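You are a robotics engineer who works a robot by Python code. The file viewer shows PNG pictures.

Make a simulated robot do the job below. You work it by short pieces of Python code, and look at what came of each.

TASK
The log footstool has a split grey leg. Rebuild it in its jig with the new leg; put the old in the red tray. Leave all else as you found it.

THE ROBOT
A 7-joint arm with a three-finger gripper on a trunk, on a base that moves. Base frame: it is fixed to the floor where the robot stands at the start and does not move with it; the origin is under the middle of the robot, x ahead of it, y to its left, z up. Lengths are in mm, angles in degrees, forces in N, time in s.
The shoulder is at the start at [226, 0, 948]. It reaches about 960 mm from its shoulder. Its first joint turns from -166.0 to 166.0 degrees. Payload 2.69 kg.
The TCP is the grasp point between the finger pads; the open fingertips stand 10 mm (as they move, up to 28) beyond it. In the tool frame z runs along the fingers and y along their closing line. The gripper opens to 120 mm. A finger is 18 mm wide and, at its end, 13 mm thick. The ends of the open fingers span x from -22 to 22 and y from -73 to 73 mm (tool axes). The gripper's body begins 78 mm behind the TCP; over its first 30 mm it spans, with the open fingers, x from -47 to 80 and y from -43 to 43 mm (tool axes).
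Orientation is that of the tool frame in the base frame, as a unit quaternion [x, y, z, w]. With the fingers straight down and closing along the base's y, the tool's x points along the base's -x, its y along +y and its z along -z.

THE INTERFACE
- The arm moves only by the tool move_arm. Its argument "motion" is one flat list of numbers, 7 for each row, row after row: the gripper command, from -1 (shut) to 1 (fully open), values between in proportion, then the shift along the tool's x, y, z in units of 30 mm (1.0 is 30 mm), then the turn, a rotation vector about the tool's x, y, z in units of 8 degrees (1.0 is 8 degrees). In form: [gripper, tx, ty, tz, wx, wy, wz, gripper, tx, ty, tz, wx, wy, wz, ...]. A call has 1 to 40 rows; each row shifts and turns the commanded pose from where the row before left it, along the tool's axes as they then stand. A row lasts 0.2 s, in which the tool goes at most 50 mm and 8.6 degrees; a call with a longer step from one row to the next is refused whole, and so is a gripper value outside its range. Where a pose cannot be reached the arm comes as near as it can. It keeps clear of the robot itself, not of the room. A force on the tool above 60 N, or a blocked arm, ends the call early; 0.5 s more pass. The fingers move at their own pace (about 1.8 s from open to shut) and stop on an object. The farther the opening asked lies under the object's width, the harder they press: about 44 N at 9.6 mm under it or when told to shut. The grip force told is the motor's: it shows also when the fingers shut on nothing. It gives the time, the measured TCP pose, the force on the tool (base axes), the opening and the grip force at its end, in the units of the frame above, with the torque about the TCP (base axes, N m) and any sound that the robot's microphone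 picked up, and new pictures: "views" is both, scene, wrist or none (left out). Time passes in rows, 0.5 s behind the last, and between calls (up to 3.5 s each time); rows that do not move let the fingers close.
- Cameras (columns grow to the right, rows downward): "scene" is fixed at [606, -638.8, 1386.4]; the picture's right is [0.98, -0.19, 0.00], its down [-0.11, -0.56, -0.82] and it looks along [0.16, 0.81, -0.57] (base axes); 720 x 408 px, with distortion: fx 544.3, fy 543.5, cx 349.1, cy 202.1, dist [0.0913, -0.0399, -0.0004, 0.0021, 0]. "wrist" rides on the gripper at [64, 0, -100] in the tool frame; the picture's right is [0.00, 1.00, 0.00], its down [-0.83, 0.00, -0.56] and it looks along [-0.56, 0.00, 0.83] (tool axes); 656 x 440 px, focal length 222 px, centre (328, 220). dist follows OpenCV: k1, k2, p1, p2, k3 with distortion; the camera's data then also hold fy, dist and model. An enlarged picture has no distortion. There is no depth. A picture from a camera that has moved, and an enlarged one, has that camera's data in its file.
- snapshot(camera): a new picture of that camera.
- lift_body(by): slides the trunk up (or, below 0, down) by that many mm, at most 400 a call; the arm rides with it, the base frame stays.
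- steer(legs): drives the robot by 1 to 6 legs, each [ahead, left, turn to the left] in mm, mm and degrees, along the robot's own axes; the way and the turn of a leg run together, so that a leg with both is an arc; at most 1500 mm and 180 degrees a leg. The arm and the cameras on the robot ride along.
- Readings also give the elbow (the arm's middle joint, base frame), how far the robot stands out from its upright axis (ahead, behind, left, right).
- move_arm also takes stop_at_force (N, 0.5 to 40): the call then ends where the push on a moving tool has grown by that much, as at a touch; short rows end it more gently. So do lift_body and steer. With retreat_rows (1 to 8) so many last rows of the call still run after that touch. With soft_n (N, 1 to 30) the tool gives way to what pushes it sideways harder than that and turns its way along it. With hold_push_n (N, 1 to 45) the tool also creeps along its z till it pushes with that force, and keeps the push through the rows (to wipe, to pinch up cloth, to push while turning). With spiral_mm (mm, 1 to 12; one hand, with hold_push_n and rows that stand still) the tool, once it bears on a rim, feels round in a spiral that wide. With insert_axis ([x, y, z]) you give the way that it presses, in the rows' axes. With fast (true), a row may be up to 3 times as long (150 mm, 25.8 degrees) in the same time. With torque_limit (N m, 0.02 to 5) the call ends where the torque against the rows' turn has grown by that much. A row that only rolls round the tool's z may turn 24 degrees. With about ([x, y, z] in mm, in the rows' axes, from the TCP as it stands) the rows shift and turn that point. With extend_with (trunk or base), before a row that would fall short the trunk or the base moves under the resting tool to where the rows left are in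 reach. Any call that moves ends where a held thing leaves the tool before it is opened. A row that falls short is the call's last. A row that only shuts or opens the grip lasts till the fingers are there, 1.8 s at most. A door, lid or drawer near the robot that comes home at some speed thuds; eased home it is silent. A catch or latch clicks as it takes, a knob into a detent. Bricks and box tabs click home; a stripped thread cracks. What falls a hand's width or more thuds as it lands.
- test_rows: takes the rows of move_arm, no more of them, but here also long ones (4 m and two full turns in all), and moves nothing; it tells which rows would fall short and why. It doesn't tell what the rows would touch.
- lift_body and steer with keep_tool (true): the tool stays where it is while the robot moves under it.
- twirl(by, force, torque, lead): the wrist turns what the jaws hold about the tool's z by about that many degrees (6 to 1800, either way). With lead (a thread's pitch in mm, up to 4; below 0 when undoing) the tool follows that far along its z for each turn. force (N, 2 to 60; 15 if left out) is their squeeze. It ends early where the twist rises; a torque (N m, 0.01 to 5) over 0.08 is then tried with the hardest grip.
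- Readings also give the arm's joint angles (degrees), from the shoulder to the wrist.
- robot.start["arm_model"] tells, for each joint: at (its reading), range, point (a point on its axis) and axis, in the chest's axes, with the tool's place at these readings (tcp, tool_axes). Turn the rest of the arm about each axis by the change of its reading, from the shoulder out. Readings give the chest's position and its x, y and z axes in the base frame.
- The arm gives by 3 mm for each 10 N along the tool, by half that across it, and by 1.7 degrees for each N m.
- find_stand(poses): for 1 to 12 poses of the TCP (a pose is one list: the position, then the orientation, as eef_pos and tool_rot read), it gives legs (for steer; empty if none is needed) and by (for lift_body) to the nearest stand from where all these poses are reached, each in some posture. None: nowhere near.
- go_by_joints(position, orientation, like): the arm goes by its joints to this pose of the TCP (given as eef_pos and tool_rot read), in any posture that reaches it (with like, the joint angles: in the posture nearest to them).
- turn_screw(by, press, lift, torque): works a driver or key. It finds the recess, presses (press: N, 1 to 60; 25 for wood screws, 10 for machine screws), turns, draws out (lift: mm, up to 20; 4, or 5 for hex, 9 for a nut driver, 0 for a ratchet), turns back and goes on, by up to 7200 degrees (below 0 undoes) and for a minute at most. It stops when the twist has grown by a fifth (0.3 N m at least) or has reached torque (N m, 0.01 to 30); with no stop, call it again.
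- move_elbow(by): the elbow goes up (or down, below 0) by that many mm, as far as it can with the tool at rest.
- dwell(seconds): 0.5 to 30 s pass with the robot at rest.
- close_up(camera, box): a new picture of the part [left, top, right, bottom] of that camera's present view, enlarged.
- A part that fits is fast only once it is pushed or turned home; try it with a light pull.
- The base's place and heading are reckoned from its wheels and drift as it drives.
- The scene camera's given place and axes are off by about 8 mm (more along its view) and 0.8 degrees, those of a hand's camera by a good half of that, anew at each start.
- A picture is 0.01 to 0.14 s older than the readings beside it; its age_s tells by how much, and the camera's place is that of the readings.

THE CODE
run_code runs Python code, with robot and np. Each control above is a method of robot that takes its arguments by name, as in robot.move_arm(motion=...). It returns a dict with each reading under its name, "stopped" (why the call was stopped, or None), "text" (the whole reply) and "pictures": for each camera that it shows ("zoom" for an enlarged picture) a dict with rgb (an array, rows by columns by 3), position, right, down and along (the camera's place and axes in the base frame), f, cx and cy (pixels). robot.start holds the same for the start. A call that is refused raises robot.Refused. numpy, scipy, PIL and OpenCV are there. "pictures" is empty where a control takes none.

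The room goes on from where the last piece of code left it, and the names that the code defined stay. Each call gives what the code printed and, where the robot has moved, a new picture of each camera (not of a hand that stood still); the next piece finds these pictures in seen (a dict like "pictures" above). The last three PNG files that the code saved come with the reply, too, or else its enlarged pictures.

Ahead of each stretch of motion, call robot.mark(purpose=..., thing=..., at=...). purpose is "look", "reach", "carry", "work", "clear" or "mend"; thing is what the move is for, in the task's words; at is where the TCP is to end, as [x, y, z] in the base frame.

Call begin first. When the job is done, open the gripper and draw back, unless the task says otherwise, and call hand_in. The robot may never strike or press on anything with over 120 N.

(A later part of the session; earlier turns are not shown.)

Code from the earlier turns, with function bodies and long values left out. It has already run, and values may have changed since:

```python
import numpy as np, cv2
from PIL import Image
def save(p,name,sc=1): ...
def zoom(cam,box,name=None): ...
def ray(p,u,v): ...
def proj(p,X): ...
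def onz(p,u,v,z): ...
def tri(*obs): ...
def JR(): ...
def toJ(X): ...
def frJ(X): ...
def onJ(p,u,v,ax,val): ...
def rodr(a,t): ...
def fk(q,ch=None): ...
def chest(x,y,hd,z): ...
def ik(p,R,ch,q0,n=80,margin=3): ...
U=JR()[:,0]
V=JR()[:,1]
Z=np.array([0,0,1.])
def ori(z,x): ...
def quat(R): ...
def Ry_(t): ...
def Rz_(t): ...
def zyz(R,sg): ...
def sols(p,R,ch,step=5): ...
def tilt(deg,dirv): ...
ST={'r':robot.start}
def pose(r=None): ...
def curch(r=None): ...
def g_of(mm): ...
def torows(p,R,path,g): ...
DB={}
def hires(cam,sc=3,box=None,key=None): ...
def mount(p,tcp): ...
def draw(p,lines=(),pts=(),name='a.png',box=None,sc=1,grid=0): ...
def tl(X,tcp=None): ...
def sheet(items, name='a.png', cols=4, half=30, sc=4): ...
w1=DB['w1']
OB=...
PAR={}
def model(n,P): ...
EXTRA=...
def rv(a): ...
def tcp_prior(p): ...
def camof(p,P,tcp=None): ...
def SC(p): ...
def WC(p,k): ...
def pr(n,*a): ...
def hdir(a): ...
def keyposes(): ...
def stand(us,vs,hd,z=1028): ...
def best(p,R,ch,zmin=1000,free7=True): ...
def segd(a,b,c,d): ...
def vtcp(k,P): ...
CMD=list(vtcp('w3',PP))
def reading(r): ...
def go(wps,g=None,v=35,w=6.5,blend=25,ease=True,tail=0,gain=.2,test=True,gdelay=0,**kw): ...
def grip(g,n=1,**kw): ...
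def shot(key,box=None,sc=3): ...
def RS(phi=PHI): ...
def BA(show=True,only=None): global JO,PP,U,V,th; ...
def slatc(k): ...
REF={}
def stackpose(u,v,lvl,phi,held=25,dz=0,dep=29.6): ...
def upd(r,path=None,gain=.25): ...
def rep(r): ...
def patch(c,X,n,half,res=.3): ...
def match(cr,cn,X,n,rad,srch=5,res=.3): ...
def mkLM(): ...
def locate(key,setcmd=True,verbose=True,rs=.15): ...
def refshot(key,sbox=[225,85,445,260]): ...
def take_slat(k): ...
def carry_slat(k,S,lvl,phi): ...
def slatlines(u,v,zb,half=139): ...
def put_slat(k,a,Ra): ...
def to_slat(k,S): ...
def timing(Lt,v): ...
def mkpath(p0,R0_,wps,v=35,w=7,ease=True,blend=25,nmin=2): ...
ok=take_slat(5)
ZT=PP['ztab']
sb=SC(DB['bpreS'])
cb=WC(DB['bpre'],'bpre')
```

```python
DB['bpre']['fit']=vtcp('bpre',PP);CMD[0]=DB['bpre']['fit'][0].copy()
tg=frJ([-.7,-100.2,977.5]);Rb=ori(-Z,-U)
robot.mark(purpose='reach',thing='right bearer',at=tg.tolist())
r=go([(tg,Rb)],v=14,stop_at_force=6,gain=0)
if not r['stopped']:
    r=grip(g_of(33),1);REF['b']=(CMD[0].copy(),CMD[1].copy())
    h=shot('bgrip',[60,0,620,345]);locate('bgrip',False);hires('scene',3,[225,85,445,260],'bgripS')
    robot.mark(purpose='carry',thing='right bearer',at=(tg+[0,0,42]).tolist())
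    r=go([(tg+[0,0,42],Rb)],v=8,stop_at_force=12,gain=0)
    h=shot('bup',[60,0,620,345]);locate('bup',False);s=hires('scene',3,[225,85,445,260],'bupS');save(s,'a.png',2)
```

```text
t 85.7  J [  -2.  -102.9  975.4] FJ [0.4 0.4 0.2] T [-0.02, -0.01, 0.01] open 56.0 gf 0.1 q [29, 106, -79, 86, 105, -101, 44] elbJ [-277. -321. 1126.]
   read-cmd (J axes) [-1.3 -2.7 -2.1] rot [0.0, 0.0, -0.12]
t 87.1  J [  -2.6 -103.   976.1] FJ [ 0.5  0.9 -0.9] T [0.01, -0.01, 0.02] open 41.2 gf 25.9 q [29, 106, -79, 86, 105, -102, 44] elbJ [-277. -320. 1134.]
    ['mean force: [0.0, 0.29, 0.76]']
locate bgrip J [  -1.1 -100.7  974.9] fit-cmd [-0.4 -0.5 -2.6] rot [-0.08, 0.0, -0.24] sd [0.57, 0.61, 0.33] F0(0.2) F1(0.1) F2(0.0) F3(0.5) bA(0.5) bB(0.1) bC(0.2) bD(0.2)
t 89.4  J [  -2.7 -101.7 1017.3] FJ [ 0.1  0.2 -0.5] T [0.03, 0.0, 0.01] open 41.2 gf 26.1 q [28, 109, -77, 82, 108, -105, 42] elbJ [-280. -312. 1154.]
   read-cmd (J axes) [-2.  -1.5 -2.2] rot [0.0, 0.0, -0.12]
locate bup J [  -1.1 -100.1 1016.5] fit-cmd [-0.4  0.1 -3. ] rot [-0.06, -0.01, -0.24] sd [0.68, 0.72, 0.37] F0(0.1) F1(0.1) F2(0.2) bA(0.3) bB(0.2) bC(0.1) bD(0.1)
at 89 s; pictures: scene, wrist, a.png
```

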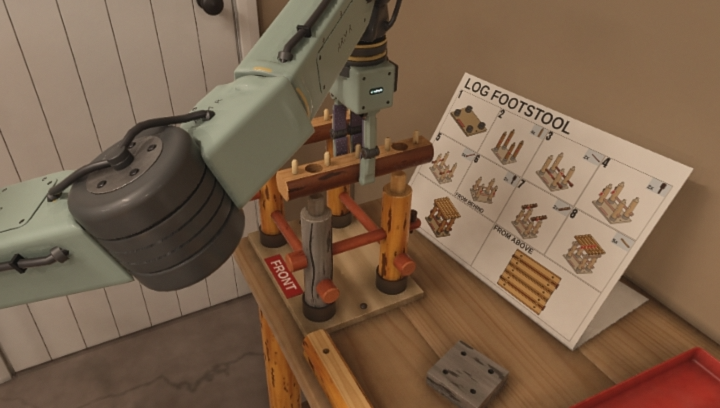

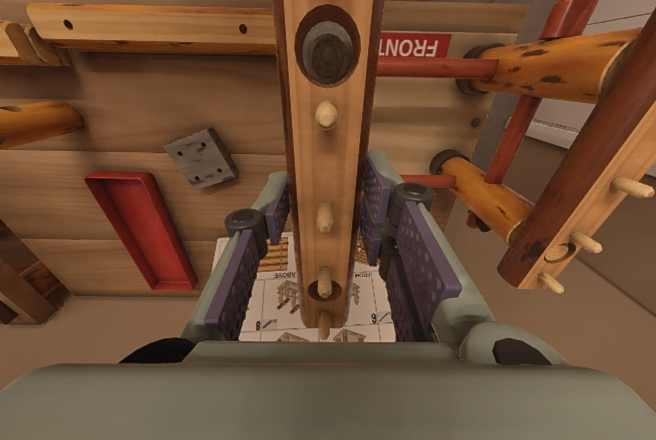

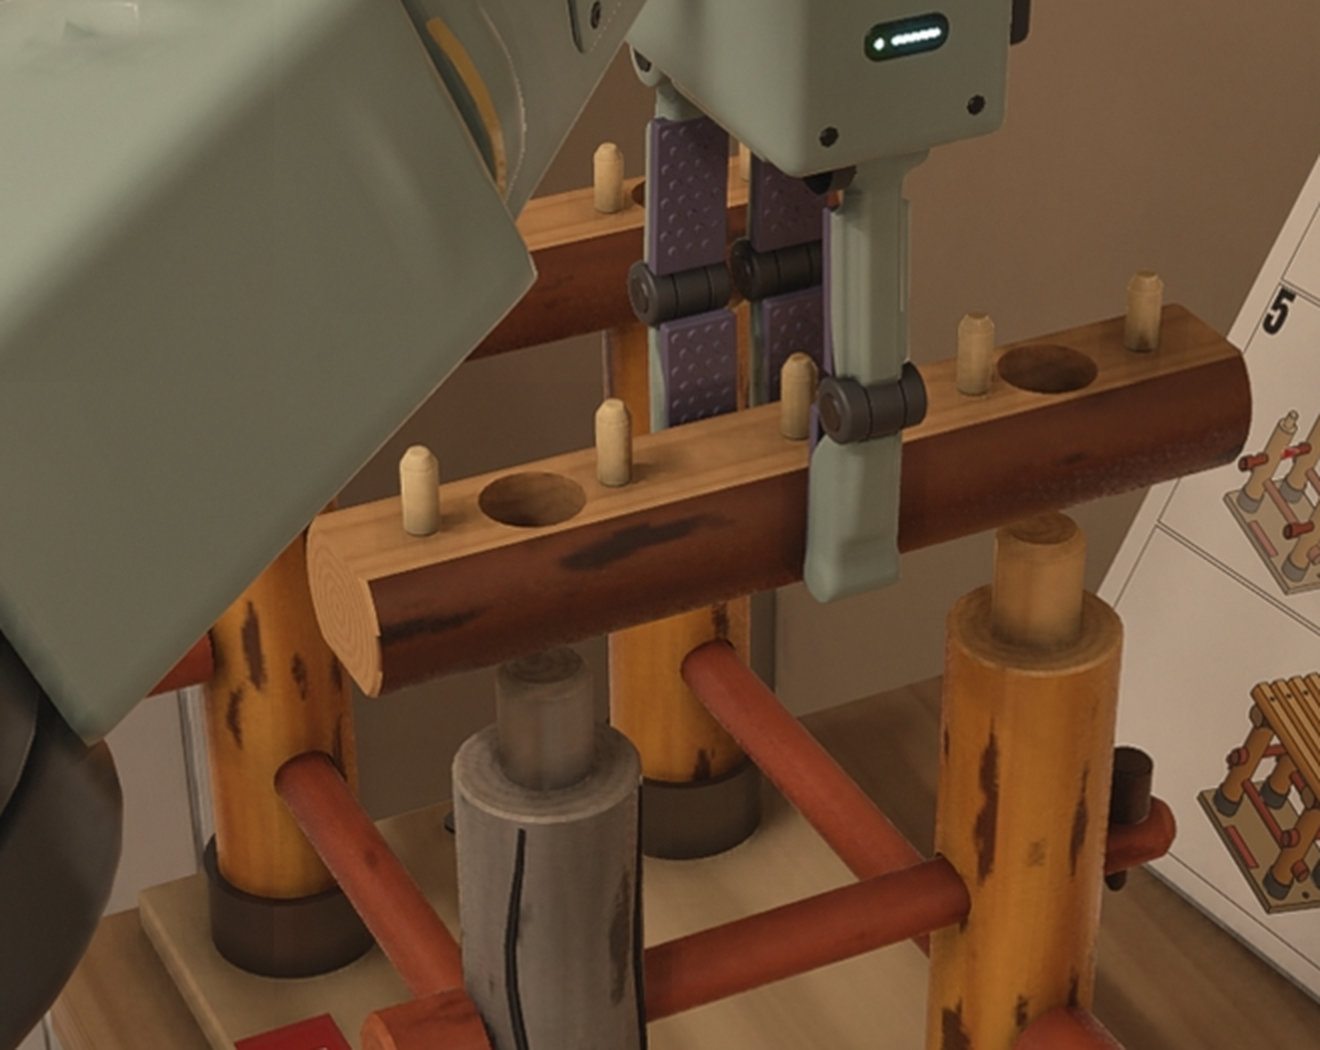

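```python
CMD[0]=DB['bup']['fit'][0].copy()
Rv=ori(-Z,V);a=frJ([-85.5,-593,830])
robot.mark(purpose='carry',thing='right bearer',at=a.tolist())
r=go([(frJ([-25,-170,1025]),ori(-Z,hdir(170))),(frJ([-95,-380,985]),ori(-Z,hdir(100))),(frJ([-92,-540,900]),Rv),(a+[0,0,35],Rv),(a+[0,0,10],Rv)],v=42,blend=35,gain=0)
if r:
    h=shot('bdown',[130,0,600,345],3);c=camof(h,PP,h['prior']);draw(c,slatlines(-85.5,-593,ZT+40),name='a.png')
```

```text
t 94.3  J [ -84.9 -595.5  840.6] FJ [-0.3  0.2 -2.2] T [0.01, -0.01, 0.0] open 41.2 gf 25.8 q [57, 96, -92, 53, 96, -92, 69] elbJ [-410. -435. 1064.]
   read-cmd (J axes) [ 0.6 -2.5  0.6] rot [-0.09, 0.07, -0.33]
at 94 s; pictures: scene, wrist, a.png
```

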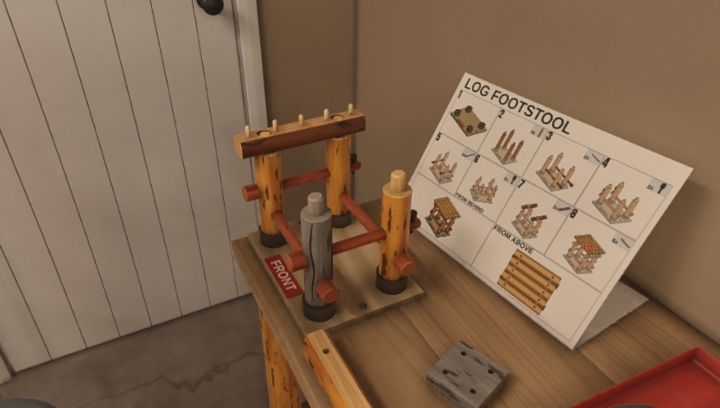

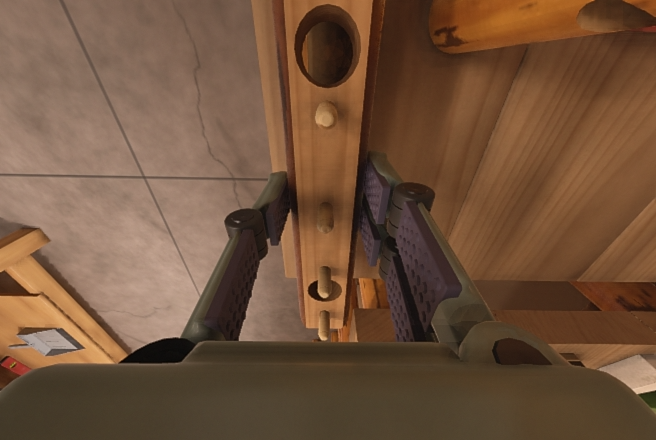

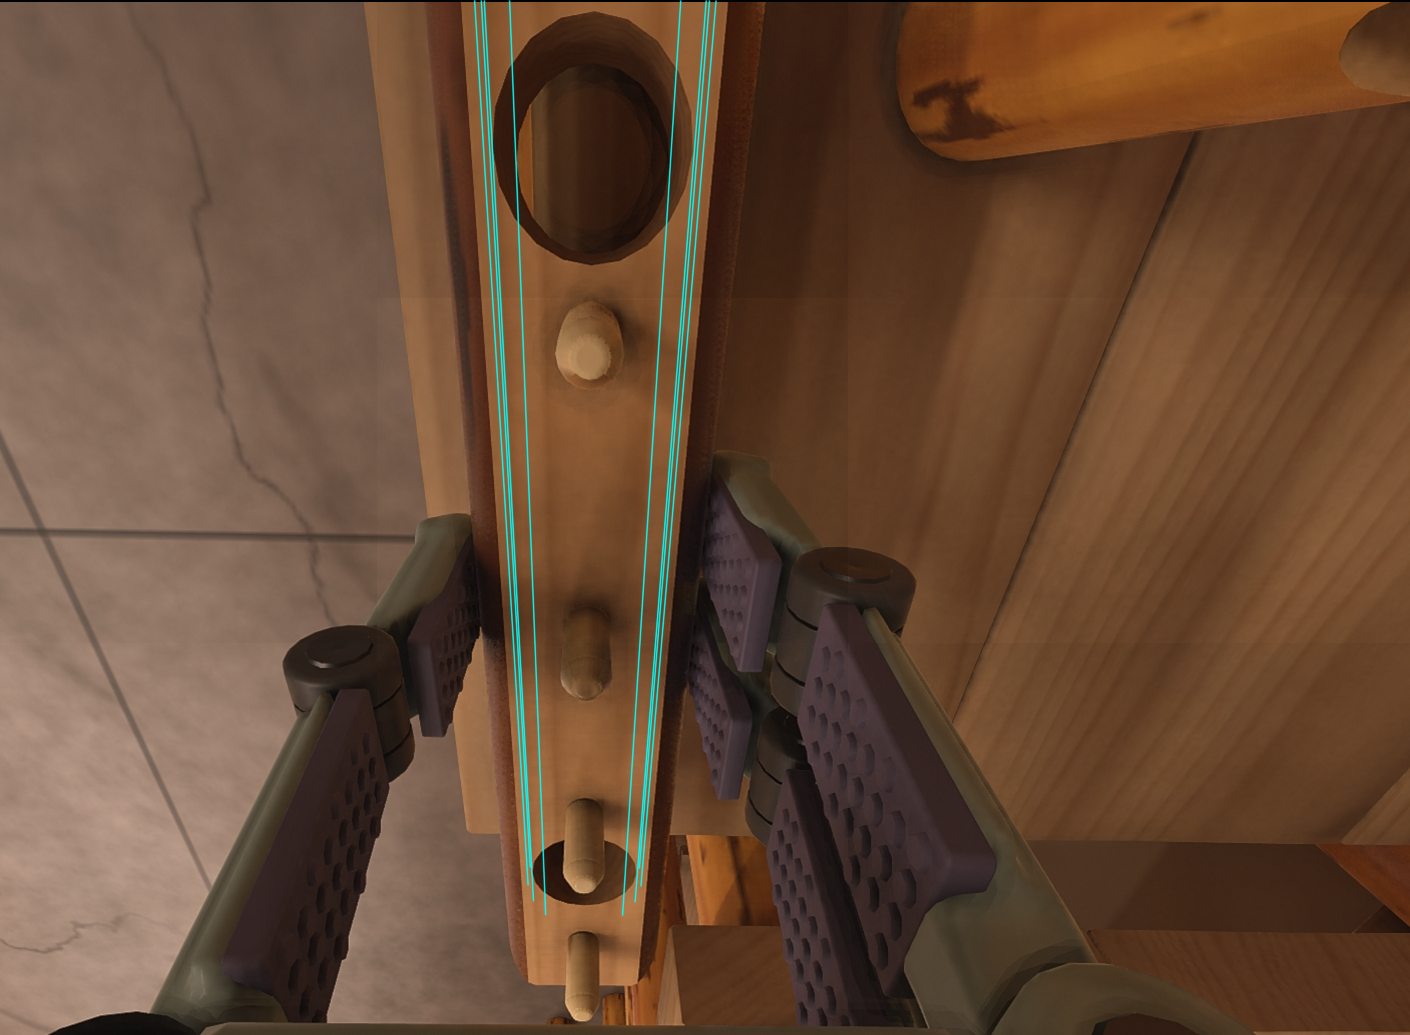

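```python
sF=hires('scene',5,[228,105,440,345],'frameS');save(sF,'a.png')
a=a+2*U
r=go([(a+[0,0,4],Rv),(a-[0,0,5],Rv)],v=2.5,ease=False,blend=0,stop_at_force=3,gain=0)
print(a[2],CMD[0][2])
if r['stopped']:
    REF['bput']=(CMD[0].copy(),CMD[1].copy())
    robot.mark(purpose='clear',thing='right bearer',at=(CMD[0]+[0,0,60]).tolist())
    grip(g_of(50),1);h=shot('bput',[130,0,600,345],2);save(h,'b.png')
```

```text
t 96.3 STOP:stopped in row 7: the force on the tool changed by as much a J [ -84.3 -594.6  831.6] FJ [0.2 1.  0.9] T [0.09, 0.05, 0.03] open 41.2 gf 26.0 q [57, 95, -92, 52, 95, -91, 69] elbJ [-408. -438. 1056.]
   read-cmd (J axes) [-0.8 -1.6  0. ] rot [-0.09, 0.07, -0.33]
830.0 831.6
t 97.1  J [ -84.5 -594.7  831.5] FJ [ 0.  -0.2 -0.6] T [0.0, 0.01, 0.01] open 50.1 gf 0.0 q [57, 95, -92, 52, 95, -91, 69] elbJ [-408. -438. 1056.]
    ['mean force: [-0.04, -0.05, 0.25]']
at 97 s; pictures: scene, wrist, a.png, b.png
```

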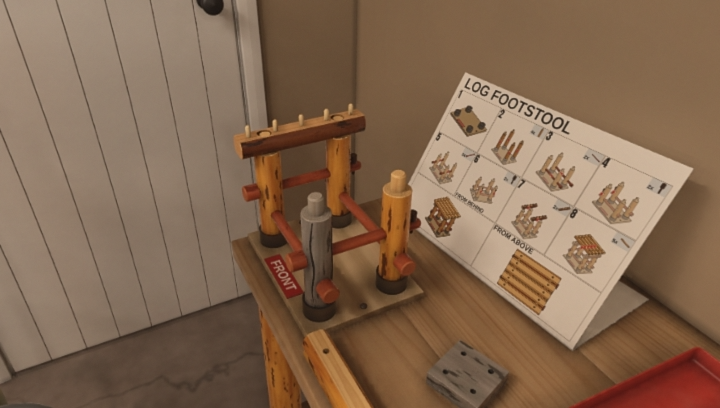

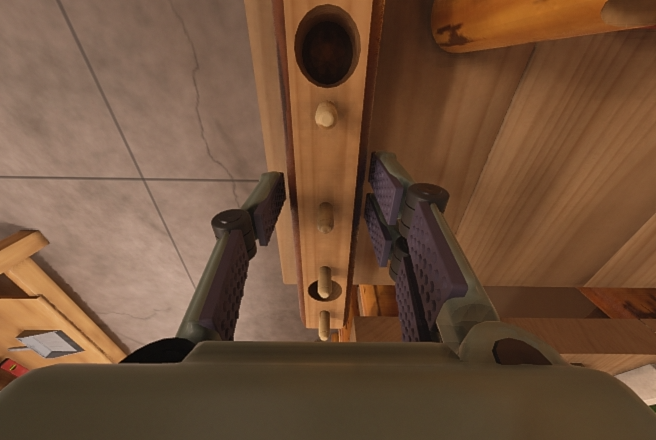

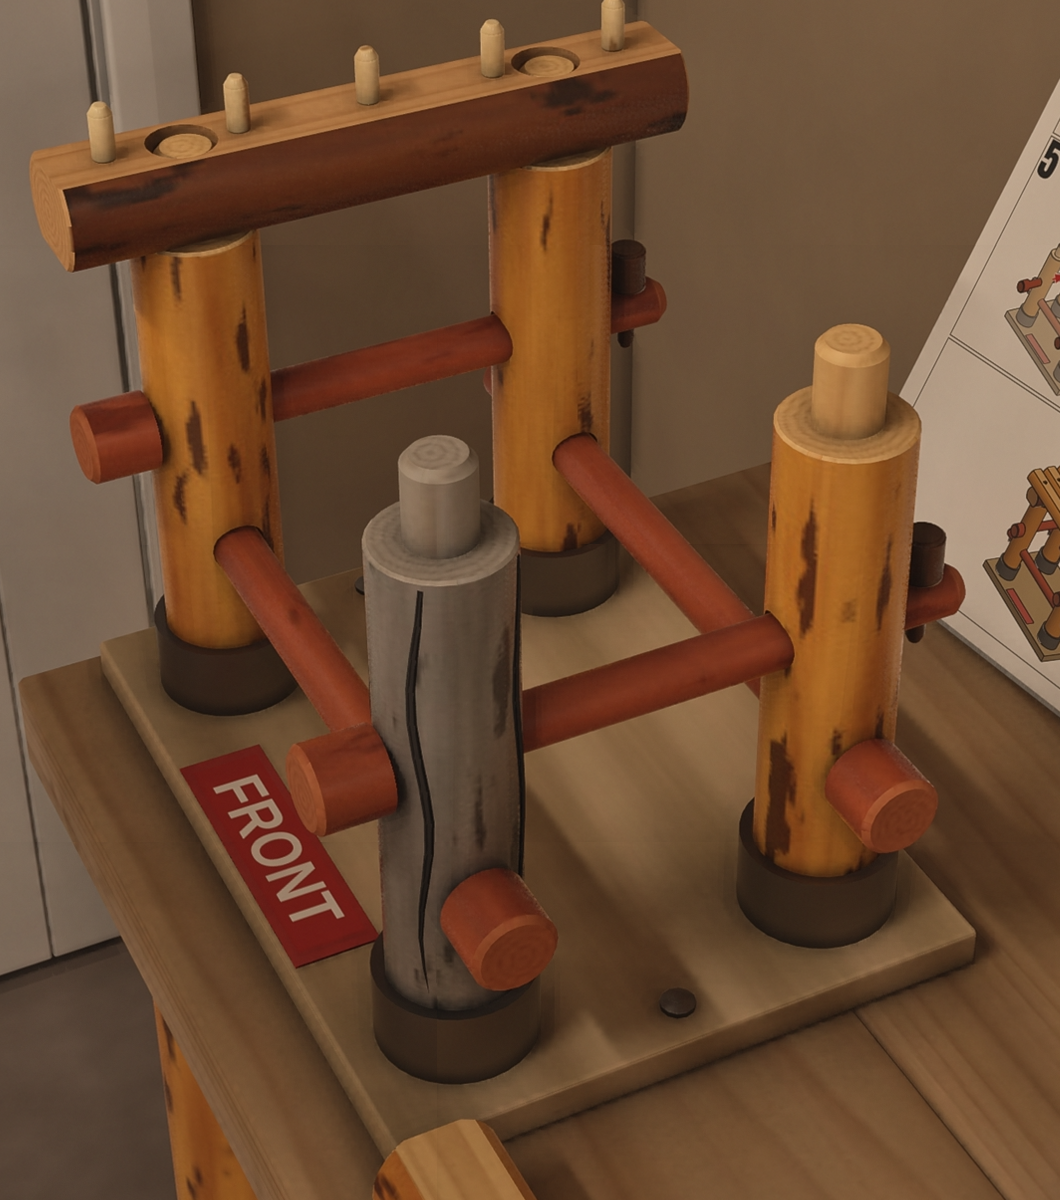

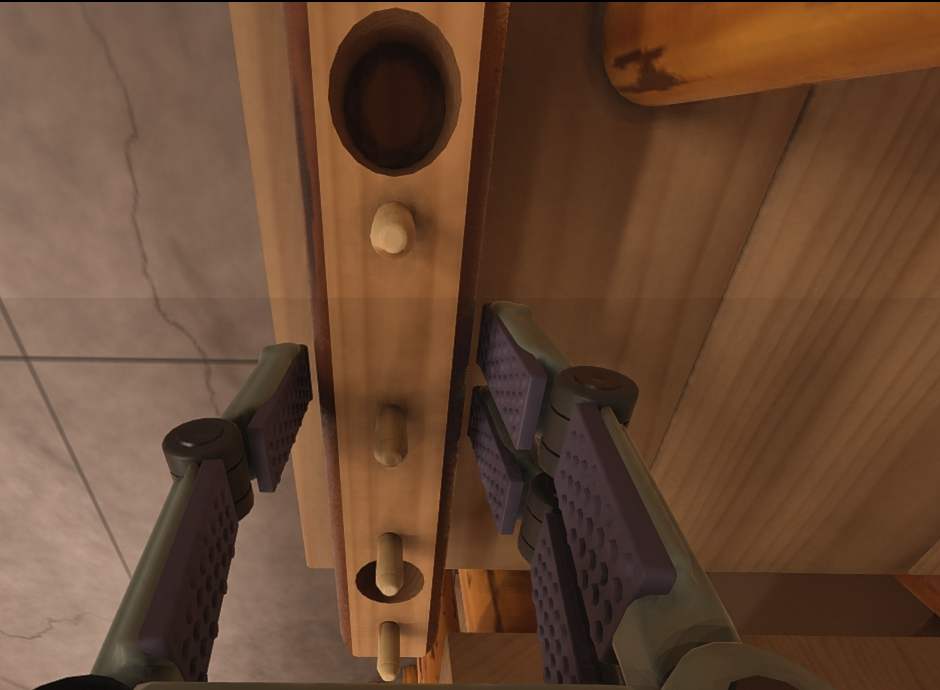

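```python
def cyl(c,a,b,r,J=True):
    a,b=(frJ(a),frJ(b)) if J else (np.array(a),np.array(b));d=(b-a)/np.linalg.norm(b-a);e=np.cross(d,[.3,.5,.8]);e/=np.linalg.norm(e);f=np.cross(d,e);t=np.linspace(0,2*np.pi,40)[:,None]
    ring=r*(np.cos(t)*e+np.sin(t)*f);w=c['position']-a;w=w-d*(w@d);L=np.linalg.norm(w);w/=L;n=np.cross(d,w);s=r/L;k=np.sqrt(max(1-s*s,0))
    return [a+ring,b+ring]+[np.array([a,b])+r*(s*w+sg*k*n) for sg in(1,-1)]
LU,HV=66.4,100.3
G=dict(zs=865.5,zl=820.,rr=9.,rh=13.,D=33.,pr=6.5,ph=(9,27))
def frame_lines(c,G):
    L=[]
    for su in(-1,1):
        for sv in(-1,1):L+=cyl(c,[su*LU,sv*HV,779],[su*LU,sv*HV,943],22)
    for sv in(-1,1):
        L+=cyl(c,[-LU-22,sv*HV,G['zs']],[LU+48,sv*HV,G['zs']],G['rr'])+cyl(c,[-LU-44,sv*HV,G['zs']],[-LU-22,sv*HV,G['zs']],G['rh'])
        L+=cyl(c,[LU+G['D'],sv*HV,G['zs']+G['ph'][0]],[LU+G['D'],sv*HV,G['zs']+G['ph'][1]],G['pr'])
    for su in(-1,1):
        L+=cyl(c,[su*LU,-HV-22,G['zl']],[su*LU,HV+48,G['zl']],G['rr'])+cyl(c,[su*LU,-HV-44,G['zl']],[su*LU,-HV-22,G['zl']],G['rh'])
        L+=cyl(c,[su*LU,HV+G['D'],G['zl']+G['ph'][0]],[su*LU,HV+G['D'],G['zl']+G['ph'][1]],G['pr'])
    return L
c=SC(sF);draw(c,frame_lines(c,G),name='a.png')
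zP2=zoom('scene',[395,200,435,240]);c=SC(zP2);draw(c,frame_lines(c,G),name='b.png')
c=WC(w1,'w1');draw(c,frame_lines(c,G),name='c.png',box=[560,300,860,620],sc=3)
```

```text
at 97 s; pictures: a.png, b.png, c.png
```

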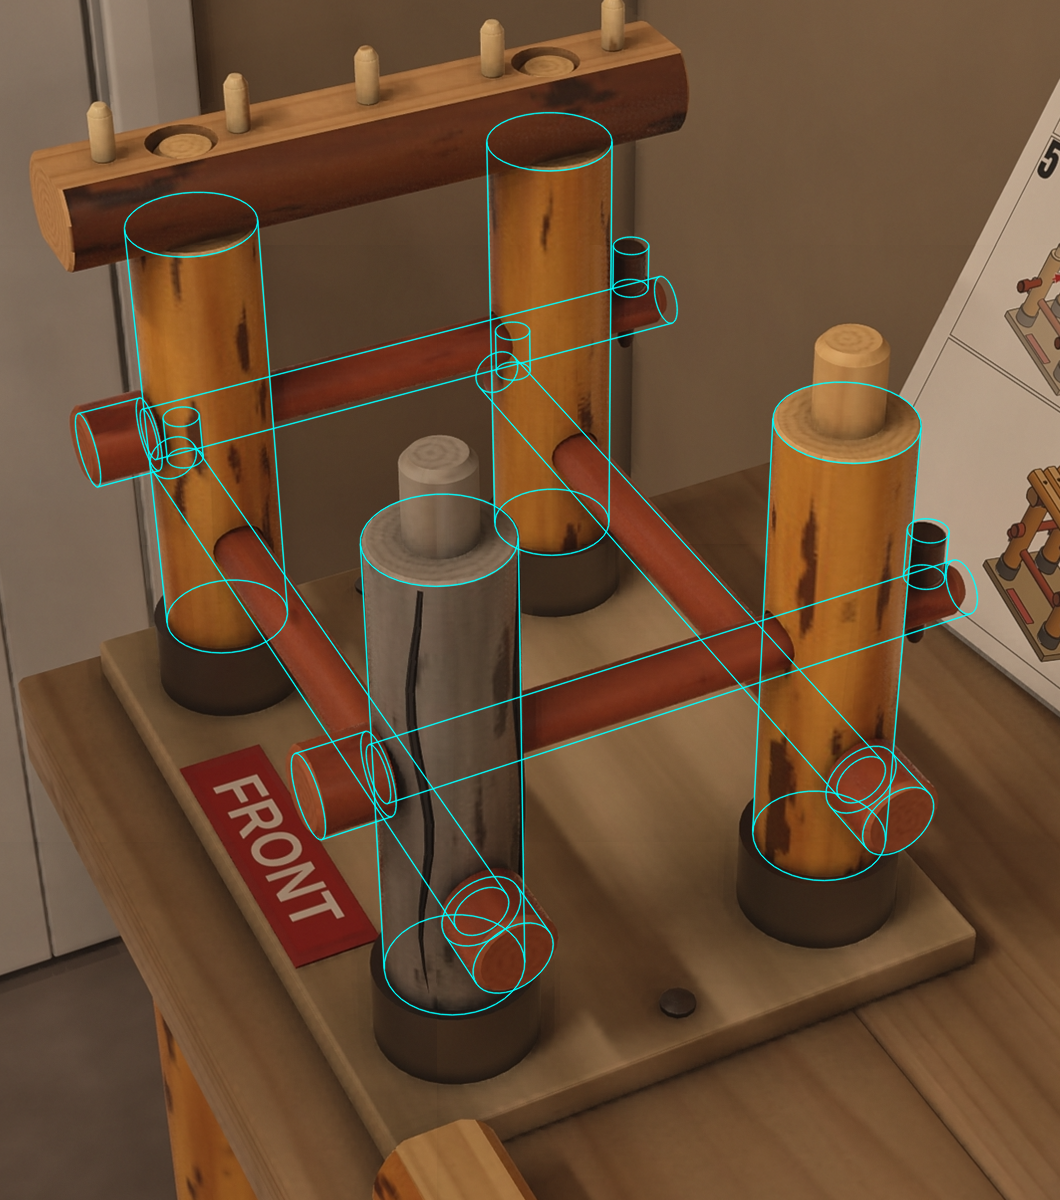

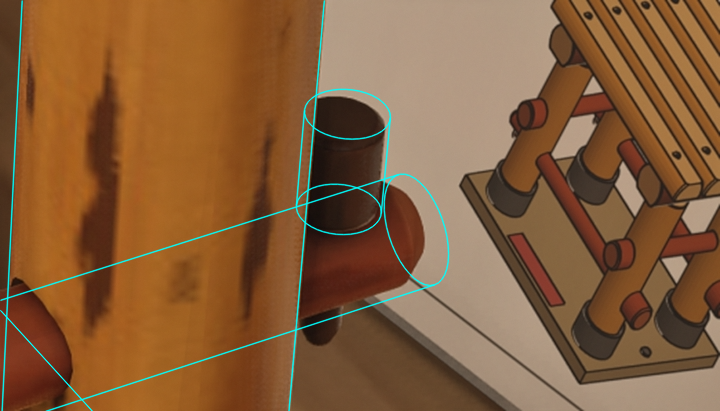

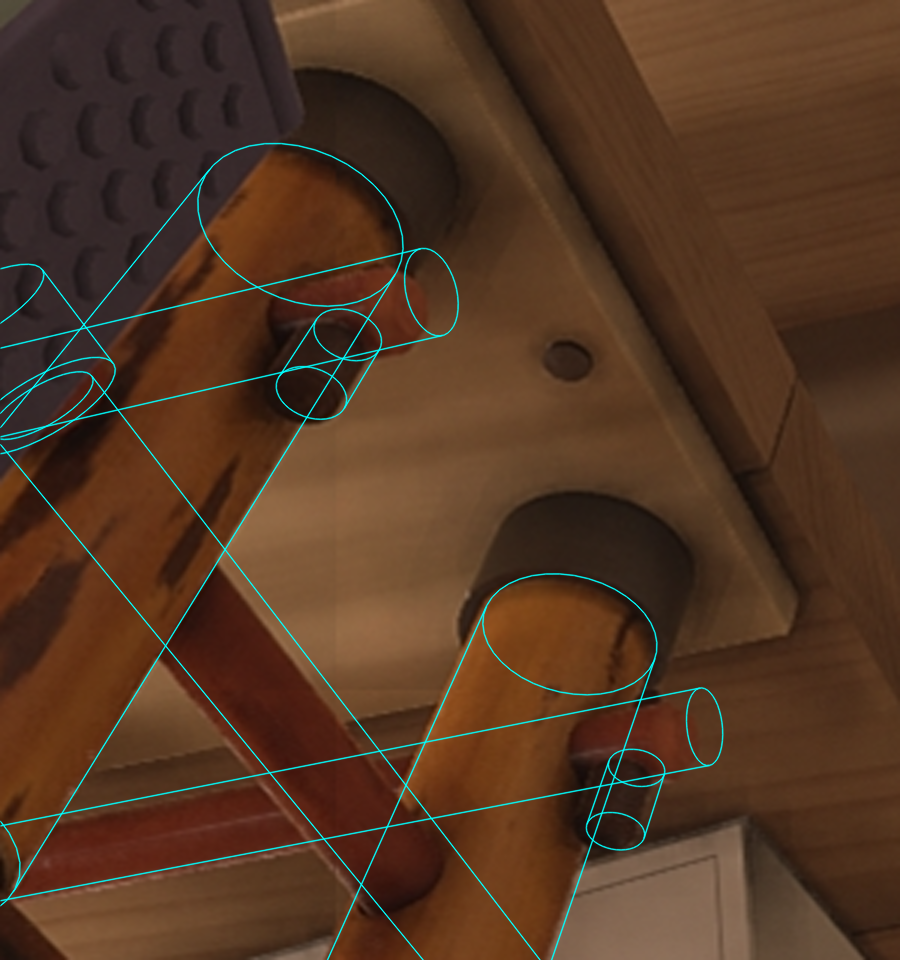

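```python
G.update(zs=866,zl=820.5,rh=14,D=32,pr=7)
def tipz(o): return 27.3-58*(1-np.sqrt(1-((o/2+10-29)/58)**2))
def boxpts(x,y,z,s=3):
    g=[np.linspace(a,b,max(2,int(abs(b-a)/s)+1)) for a,b in(x,y,z)];P=np.stack(np.meshgrid(*g,indexing='ij'),-1)
    m=np.zeros(P.shape[:3],bool);m[[0,-1]]=1;m[:,[0,-1]]=1;m[:,:,[0,-1]]=1;return P[m]
_HP={}
def handpts(o):
    if o in _HP:return _HP[o]
    tz=tipz(o);out={}
    F=[];K=[]
    for xc,s in((0,-1),(13,1),(-13,1)):
        F.append(boxpts((xc-9,xc+9),(s*o/2,s*(o/2+13)),(tz-44,tz),2));yk=s*(o/2+9.5);zk=tz-50
        t=np.linspace(0,2*np.pi,16);K+= [np.c_[np.full(16,x),yk+8*np.cos(t),zk+8*np.sin(t)] for x in np.linspace(xc-11,xc+11,6)]
        for f in np.linspace(0,1,14):K.append(boxpts((xc-9,xc+9),(-9,7) if s>0 else (-7,9),(0,0.1),5)+[0,yk+(s*29-yk)*f,zk+(-80-zk)*f])
    out=dict(finger=np.vstack(F),link=np.vstack(K),body=np.vstack([boxpts((-47,47),(-43,43),(-150,-78),6),boxpts((47,80),(-20,20),(-125,-80),5)]));_HP[o]=out;return out
def dcyl(P,a,b,r):
    a,b=np.array(a,float),np.array(b,float);L=np.linalg.norm(b-a);d=(b-a)/L;t=(P-a)@d;rr=np.linalg.norm(P-a-t[:,None]*d,axis=1)-r;ax=np.maximum(-t,t-L)
    return np.where((rr<0)&(ax<0),np.maximum(rr,ax),np.hypot(np.maximum(rr,0),np.maximum(ax,0)))
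OBS={}
for su,n1 in((-1,'F'),(1,'B')):
    for sv,n2 in((-1,'R'),(1,'L')):OBS['leg'+n1+n2]=([su*LU,sv*HV,750],[su*LU,sv*HV,944],22);OBS['ten'+n1+n2]=([su*LU,sv*HV,940],[su*LU,sv*HV,972],11);OBS['sock'+n1+n2]=([su*LU,sv*HV,750],[su*LU,sv*HV,779],26.5)
for sv,n in((-1,'R'),(1,'L')):OBS['short'+n]=([-LU-22,sv*HV,866],[LU+46,sv*HV,866],9);OBS['shead'+n]=([-LU-44,sv*HV,866],[-LU-22,sv*HV,866],14)
for su,n in((-1,'F'),(1,'B')):OBS['long'+n]=([su*LU,-HV-22,820.5],[su*LU,HV+46,820.5],9);OBS['lhead'+n]=([su*LU,-HV-44,820.5],[su*LU,-HV-22,820.5],14)
OBS['bearL']=([-113,HV,959],[113,HV,959],21)
for k in range(5):OBS['peg%d'%k]=([(k-2)*46,HV,970],[(k-2)*46,HV,994],4)
def clear(p,R,o,skip=(),n=3):
    res=[]
    for nm,P in handpts(o).items():
        Pj=toJ(P@R.T+p)
        for k,c in OBS.items():
            if k not in skip:res.append((round(float(dcyl(Pj,*c).min()),1),nm,k))
        res.append((round(float(Pj[:,2].min()-ZT),1),nm,'table'))
    return sorted(res)[:n]
def pinpose(top,head,lean,xo,dep,leansign):
    # top: J coords of the head's top centre; tool x heading; hand leans away from the leg; xo: pin's x in the tool at mid-grip; dep: tips below the top
    R=ori(tilt(lean,leansign*hdir(head)),hdir(head));mid=frJ(top)-Z*dep/2
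    return mid-xo*R[:,0]+R[:,2]*(dep/2-tipz(14)),R
PR_=[LU+32,-HV,893.];PL_=[-LU,HV+32,847.5]
for head in(165,158,150,143):
  for lean in(0,6,12):
    p,R=pinpose(PR_,head,lean,6.5,14.5,1);s=best(p+[0,0,35],R,curch());print(head,lean,clear(p,R,22),clear(p,R,14,n=1),None if s is None else (round(s[3]),round(s[10])))
for head in(105,112,120,127):
  for lean in(20,28):
    p,R=pinpose(PL_,head,lean,-6.5,13,-1);s=best(p+[0,0,35],R,curch());print(head,lean,clear(p,R,22),clear(p+[0,0,30],R,14,n=1),None if s is None else (round(s[3]),round(s[10])))
```

```text
165 0 [(2.7, 'finger', 'legBR'), (2.9, 'link', 'legBR'), (5.0, 'finger', 'shortR')] [(-0.4, 'link', 'legBR')] (56, 18)
165 6 [(2.2, 'finger', 'legBR'), (4.0, 'finger', 'shortR'), (5.4, 'link', 'legBR')] [(-0.8, 'finger', 'legBR')] (44, 15)
165 12 [(1.9, 'finger', 'legBR'), (2.8, 'finger', 'shortR'), (8.5, 'link', 'legBR')] [(-1.1, 'finger', 'legBR')] (26, 12)
158 0 [(3.2, 'link', 'legBR'), (4.4, 'finger', 'shortR'), (5.0, 'finger', 'legBR')] [(1.7, 'finger', 'legBR')] (56, 18)
158 6 [(3.2, 'finger', 'shortR'), (4.4, 'finger', 'legBR'), (7.1, 'link', 'legBR')] [(1.3, 'finger', 'legBR')] (45, 16)
158 12 [(2.3, 'finger', 'shortR'), (3.6, 'finger', 'legBR'), (10.4, 'link', 'legBR')] [(0.9, 'finger', 'shortR')] (29, 13)
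150 0 [(1.2, 'link', 'legBR'), (3.2, 'finger', 'legBR'), (3.6, 'finger', 'shortR')] [(1.3, 'link', 'legBR')] (56, 18)
150 6 [(2.4, 'finger', 'legBR'), (2.7, 'finger', 'shortR'), (4.9, 'link', 'legBR')] [(2.2, 'finger', 'shortR')] (46, 16)
150 12 [(1.4, 'finger', 'shortR'), (1.6, 'finger', 'legBR'), (8.5, 'link', 'legBR')] [(0.8, 'finger', 'shortR')] (32, 14)
143 0 [(-0.9, 'link', 'legBR'), (1.1, 'finger', 'legBR'), (3.2, 'finger', 'shortR')] [(-0.9, 'link', 'legBR')] (56, 18)
143 6 [(0.2, 'finger', 'legBR'), (2.2, 'finger', 'shortR'), (2.7, 'link', 'legBR')] [(0.3, 'finger', 'legBR')] (47, 16)
143 12 [(-0.5, 'finger', 'legBR'), (1.3, 'finger', 'shortR'), (6.3, 'link', 'legBR')] [(-0.4, 'finger', 'legBR')] (35, 14)
105 20 [(-1.4, 'body', 'bearL'), (1.8, 'finger', 'legFL'), (2.4, 'finger', 'longF')] [(-1.2, 'finger', 'legFL')] (88, 13)
105 28 [(1.0, 'finger', 'longF'), (1.7, 'finger', 'legFL'), (12.2, 'body', 'bearL')] [(-1.2, 'finger', 'legFL')] (85, 10)
112 20 [(-5.9, 'body', 'bearL'), (1.7, 'finger', 'longF'), (2.9, 'finger', 'legFL')] [(-0.0, 'body', 'bearL')] (91, 14)
112 28 [(0.5, 'finger', 'longF'), (2.1, 'finger', 'legFL'), (7.3, 'body', 'bearL')] [(1.0, 'finger', 'legFL')] (89, 12)
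120 20 [(-10.3, 'body', 'bearL'), (0.9, 'finger', 'legFL'), (1.3, 'finger', 'longF')] [(-2.3, 'body', 'bearL')] (94, 15)
120 28 [(-0.2, 'finger', 'longF'), (0.1, 'finger', 'legFL'), (1.9, 'body', 'bearL')] [(0.5, 'finger', 'legFL')] (93, 13)
127 20 [(-13.1, 'body', 'bearL'), (-1.3, 'finger', 'legFL'), (1.0, 'finger', 'longF')] [(-4.1, 'body', 'bearL')] (96, 15)
127 28 [(-3.0, 'body', 'bearL'), (-2.0, 'finger', 'legFL'), (0.1, 'finger', 'longF')] [(-1.7, 'finger', 'legFL')] (97, 13)
at 97 s; pictures: none, as the robot has not moved
```

```python
sb=SC(DB['bupS']);t,R=DB['bup']['fit']
def ontool(c,u,v,tcp,ax,val):
    o,d=ray(c,u,v);o=tcp[1].T@(o-tcp[0]);d=tcp[1].T@d;return o+d*(val-o[ax])/d[ax]
for a,b in[(808,175),(1000,130),(830,135),(976,103)]:print(ontool(sb,a/2,b/2,(t,R),1,-43))
print('blackbox',ontool(sb,1028/2,42/2,(t,R),0,-47),'knuckle',ontool(sb,838/2,408/2,(t,R),0,11),ontool(sb,920/2,392/2,(t,R),0,-11),'tip',ontool(sb,828/2,601/2,(t,R),0,9),ontool(sb,896/2,583/2,(t,R),0,-9))
for k in('s5grip','s3grip'):pass
c=SC(DB['s5gripS']);tc=DB['s5grip']['fit']
def wire(x,y,z,tcp):
    L=[]
    for zz in z:L.append([[x[0],y[0],zz],[x[1],y[0],zz],[x[1],y[1],zz],[x[0],y[1],zz],[x[0],y[0],zz]])
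    return [tl(l,tcp) for l in L]
c=SC(DB['s2']);
Image.fromarray(DB['bupS']['rgb']).save('a.png')
import glob;print(sorted(glob.glob('*.png'))[:40])
```

```text
[ 22.1 -43.  -86.1]
[-22.6 -43.  -86.6]
[ 17.3 -43.  -93.8]
[-16.5 -43.  -93.8]
blackbox [-47.  -13.8 -90. ] knuckle [ 11.  -38.  -27.3] [-11.  -34.9 -24.1] tip [  9.  -32.2  25.6] [ -9.  -31.3  26.5]
['a.png', 'b.png', 'c.png']
at 97 s; pictures: a.png
```

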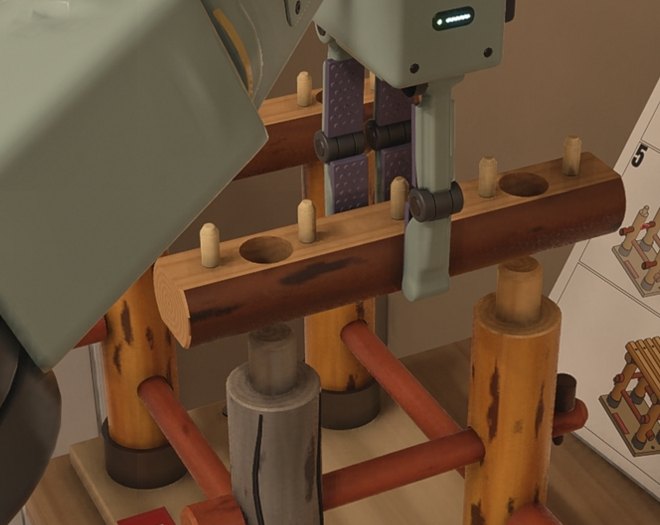

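```python
_HP.clear()
_old=handpts
def handpts(o):
    if ('n',o) in _HP:return _HP[('n',o)]
    d=dict(_old(o));t=np.linspace(0,2*np.pi,36)
    d['body']=np.vstack([boxpts((-25,25),(-46,46),(-140,-79),5),boxpts((-47,-25),(-22,22),(-135,-82),4),boxpts((47,80),(-20,20),(-125,-80),5)]+[np.c_[44*np.cos(t),44*np.sin(t),np.full(36,z)] for z in range(-210,-130,10)])
    _HP[('n',o)]=d;return d
for head in(110,114,118):
  for lean in(16,20,24):
    p,R=pinpose(PL_,head,lean,-6.5,13,-1);print(head,lean,clear(p,R,22),clear(p+[0,0,30],R,14,n=2),clear(p,R,14,n=2))
pR,RR_=pinpose(PR_,155,5,6.5,14.5,1);print(clear(pR,RR_,22),clear(pR,RR_,14))
pre=pR+[0,0,24]
robot.mark(purpose='reach',thing='pin of the right side rail',at=pre.tolist())
wp=[(CMD[0]+[0,0,75],Rv),(frJ([-90,-430,985]),ori(-Z,hdir(105))),(frJ([95,-200,975]),ori(tilt(3,hdir(150)),hdir(150))),(frJ([122,-112,960]),RR_),(pre,RR_)]
path=mkpath(CMD[0],CMD[1],wp,v=42,w=6.5,blend=30);print([clear(a,b,22,n=1)[0] for a,b in path[-12:]])
```

```text
110 16 [(-4.9, 'body', 'bearL'), (2.6, 'finger', 'longF'), (3.6, 'finger', 'legFL')] [(0.4, 'finger', 'legFL'), (4.2, 'body', 'bearL')] [(-4.9, 'body', 'bearL'), (0.4, 'finger', 'legFL')]
110 20 [(1.9, 'finger', 'longF'), (2.1, 'body', 'bearL'), (3.3, 'finger', 'legFL')] [(0.3, 'finger', 'legFL'), (8.4, 'finger', 'sheadL')] [(0.3, 'finger', 'legFL'), (0.8, 'finger', 'longF')]
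110 24 [(1.3, 'finger', 'longF'), (2.9, 'finger', 'legFL'), (8.8, 'body', 'bearL')] [(0.3, 'finger', 'legFL'), (8.2, 'finger', 'sheadL')] [(0.1, 'finger', 'longF'), (0.3, 'finger', 'legFL')]
114 16 [(-6.0, 'body', 'bearL'), (2.4, 'finger', 'longF'), (2.8, 'finger', 'legFL')] [(1.6, 'finger', 'legFL'), (3.5, 'body', 'bearL')] [(-6.0, 'body', 'bearL'), (1.4, 'finger', 'longF')]
114 20 [(0.8, 'body', 'bearL'), (1.5, 'finger', 'longF'), (2.4, 'finger', 'legFL')] [(1.6, 'finger', 'legFL'), (8.0, 'finger', 'sheadL')] [(0.6, 'finger', 'longF'), (0.8, 'body', 'bearL')]
114 24 [(0.9, 'finger', 'longF'), (2.0, 'finger', 'legFL'), (7.4, 'body', 'bearL')] [(1.6, 'finger', 'legFL'), (7.9, 'finger', 'sheadL')] [(-0.1, 'finger', 'longF'), (1.6, 'finger', 'legFL')]
118 16 [(-7.0, 'body', 'bearL'), (1.9, 'finger', 'legFL'), (2.2, 'finger', 'longF')] [(1.1, 'body', 'bearL'), (2.1, 'finger', 'legFL')] [(-7.0, 'body', 'bearL'), (1.3, 'finger', 'longF')]
118 20 [(-0.4, 'body', 'bearL'), (1.3, 'finger', 'longF'), (1.4, 'finger', 'legFL')] [(1.7, 'finger', 'legFL'), (6.3, 'body', 'bearL')] [(-0.4, 'body', 'bearL'), (0.5, 'finger', 'longF')]
118 24 [(0.5, 'finger', 'longF'), (1.0, 'finger', 'legFL'), (5.9, 'body', 'bearL')] [(1.3, 'finger', 'legFL'), (7.9, 'finger', 'sheadL')] [(-0.3, 'finger', 'longF'), (1.3, 'finger', 'legFL')]
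[(3.1, 'finger', 'shortR'), (3.8, 'finger', 'legBR'), (5.7, 'link', 'legBR')] [(2.3, 'finger', 'legBR'), (2.5, 'finger', 'shortR'), (4.9, 'link', 'legBR')]
[(202.0, 'body', 'tenFR'), (177.3, 'body', 'tenFR'), (156.9, 'body', 'tenFR'), (122.4, 'finger', 'legBR'), (87.2, 'finger', 'legBR'), (55.7, 'finger', 'legBR'), (26.8, 'finger', 'legBR'), (12.6, 'finger', 'legBR'), (10.8, 'finger', 'legBR'), (8.4, 'finger', 'legBR'), (5.0, 'finger', 'legBR'), (3.8, 'finger', 'legBR')]
at 97 s; pictures: none, as the robot has not moved
```

```python
pre=pR+[0,0,22]+6*U
wp[-1]=(pre,RR_);wp[-2]=(frJ([126,-114,962]),RR_)
r=go(wp,g=g_of(22),gdelay=4,v=42,blend=30,gain=0)
```

```text
t 101.5  J [ 110.9 -106.1  926.9] FJ [0.3 0.3 0.6] T [0.01, 0.02, 0.02] open 21.9 gf 0.0 q [9, 101, -87, 47, 100, -103, 49] elbJ [-212. -216. 1101.]
   read-cmd (J axes) [-0.8 -2.4  1. ] rot [0.02, -0.17, 0.28]
at 101 s; pictures: scene, wrist
```

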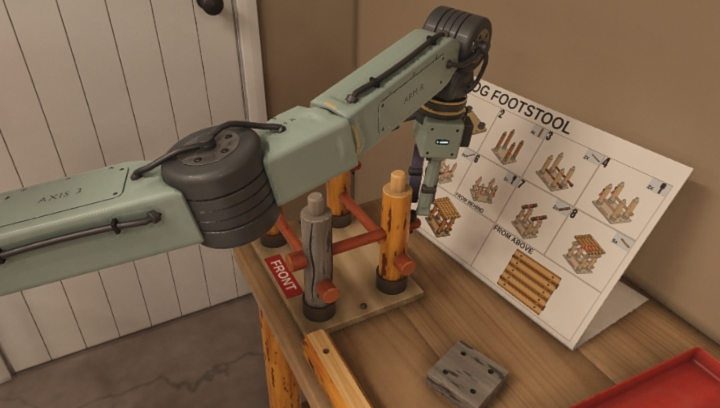

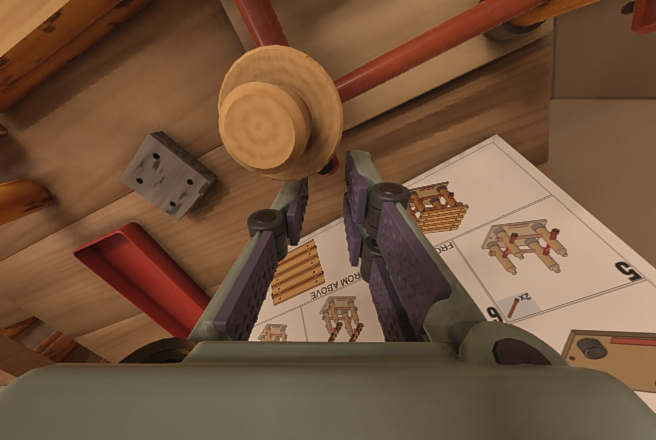

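```python
def fingerlines(tcp,o):
    L=[];tz=tipz(o)
    for xc,s in((0,-1),(13,1),(-13,1)):
        y0,y1=s*(o/2+.4),s*(o/2+13)
        L.append(tl([[xc-9,y0,tz-44],[xc-9,y0,tz],[xc+9,y0,tz],[xc+9,y0,tz-44]],tcp));L.append(tl([[xc-9,y0,tz],[xc-9,y1,tz],[xc+9,y1,tz],[xc+9,y0,tz]],tcp))
    return L
h=shot('pRpre',[60,0,620,345]);t=locate('pRpre',False);c=camof(h,PP,t);draw(c,frame_lines(c,G),name='a.png')
zz=zoom('scene',[380,170,450,240]);c=SC(zz);draw(c,fingerlines(t,ST['r']['opening']),name='b.png',sc=2)
```

```text
locate pRpre J [ 111.9 -104.2  926. ] fit-cmd [ 0.1 -0.4  0.1] rot [-0.06, -0.1, 0.13] sd [0.63, 0.72, 0.85] bA(0.3) bB(0.2) bC(0.1) bD(0.1) S8(0.7)
at 101 s; pictures: a.png, b.png
```

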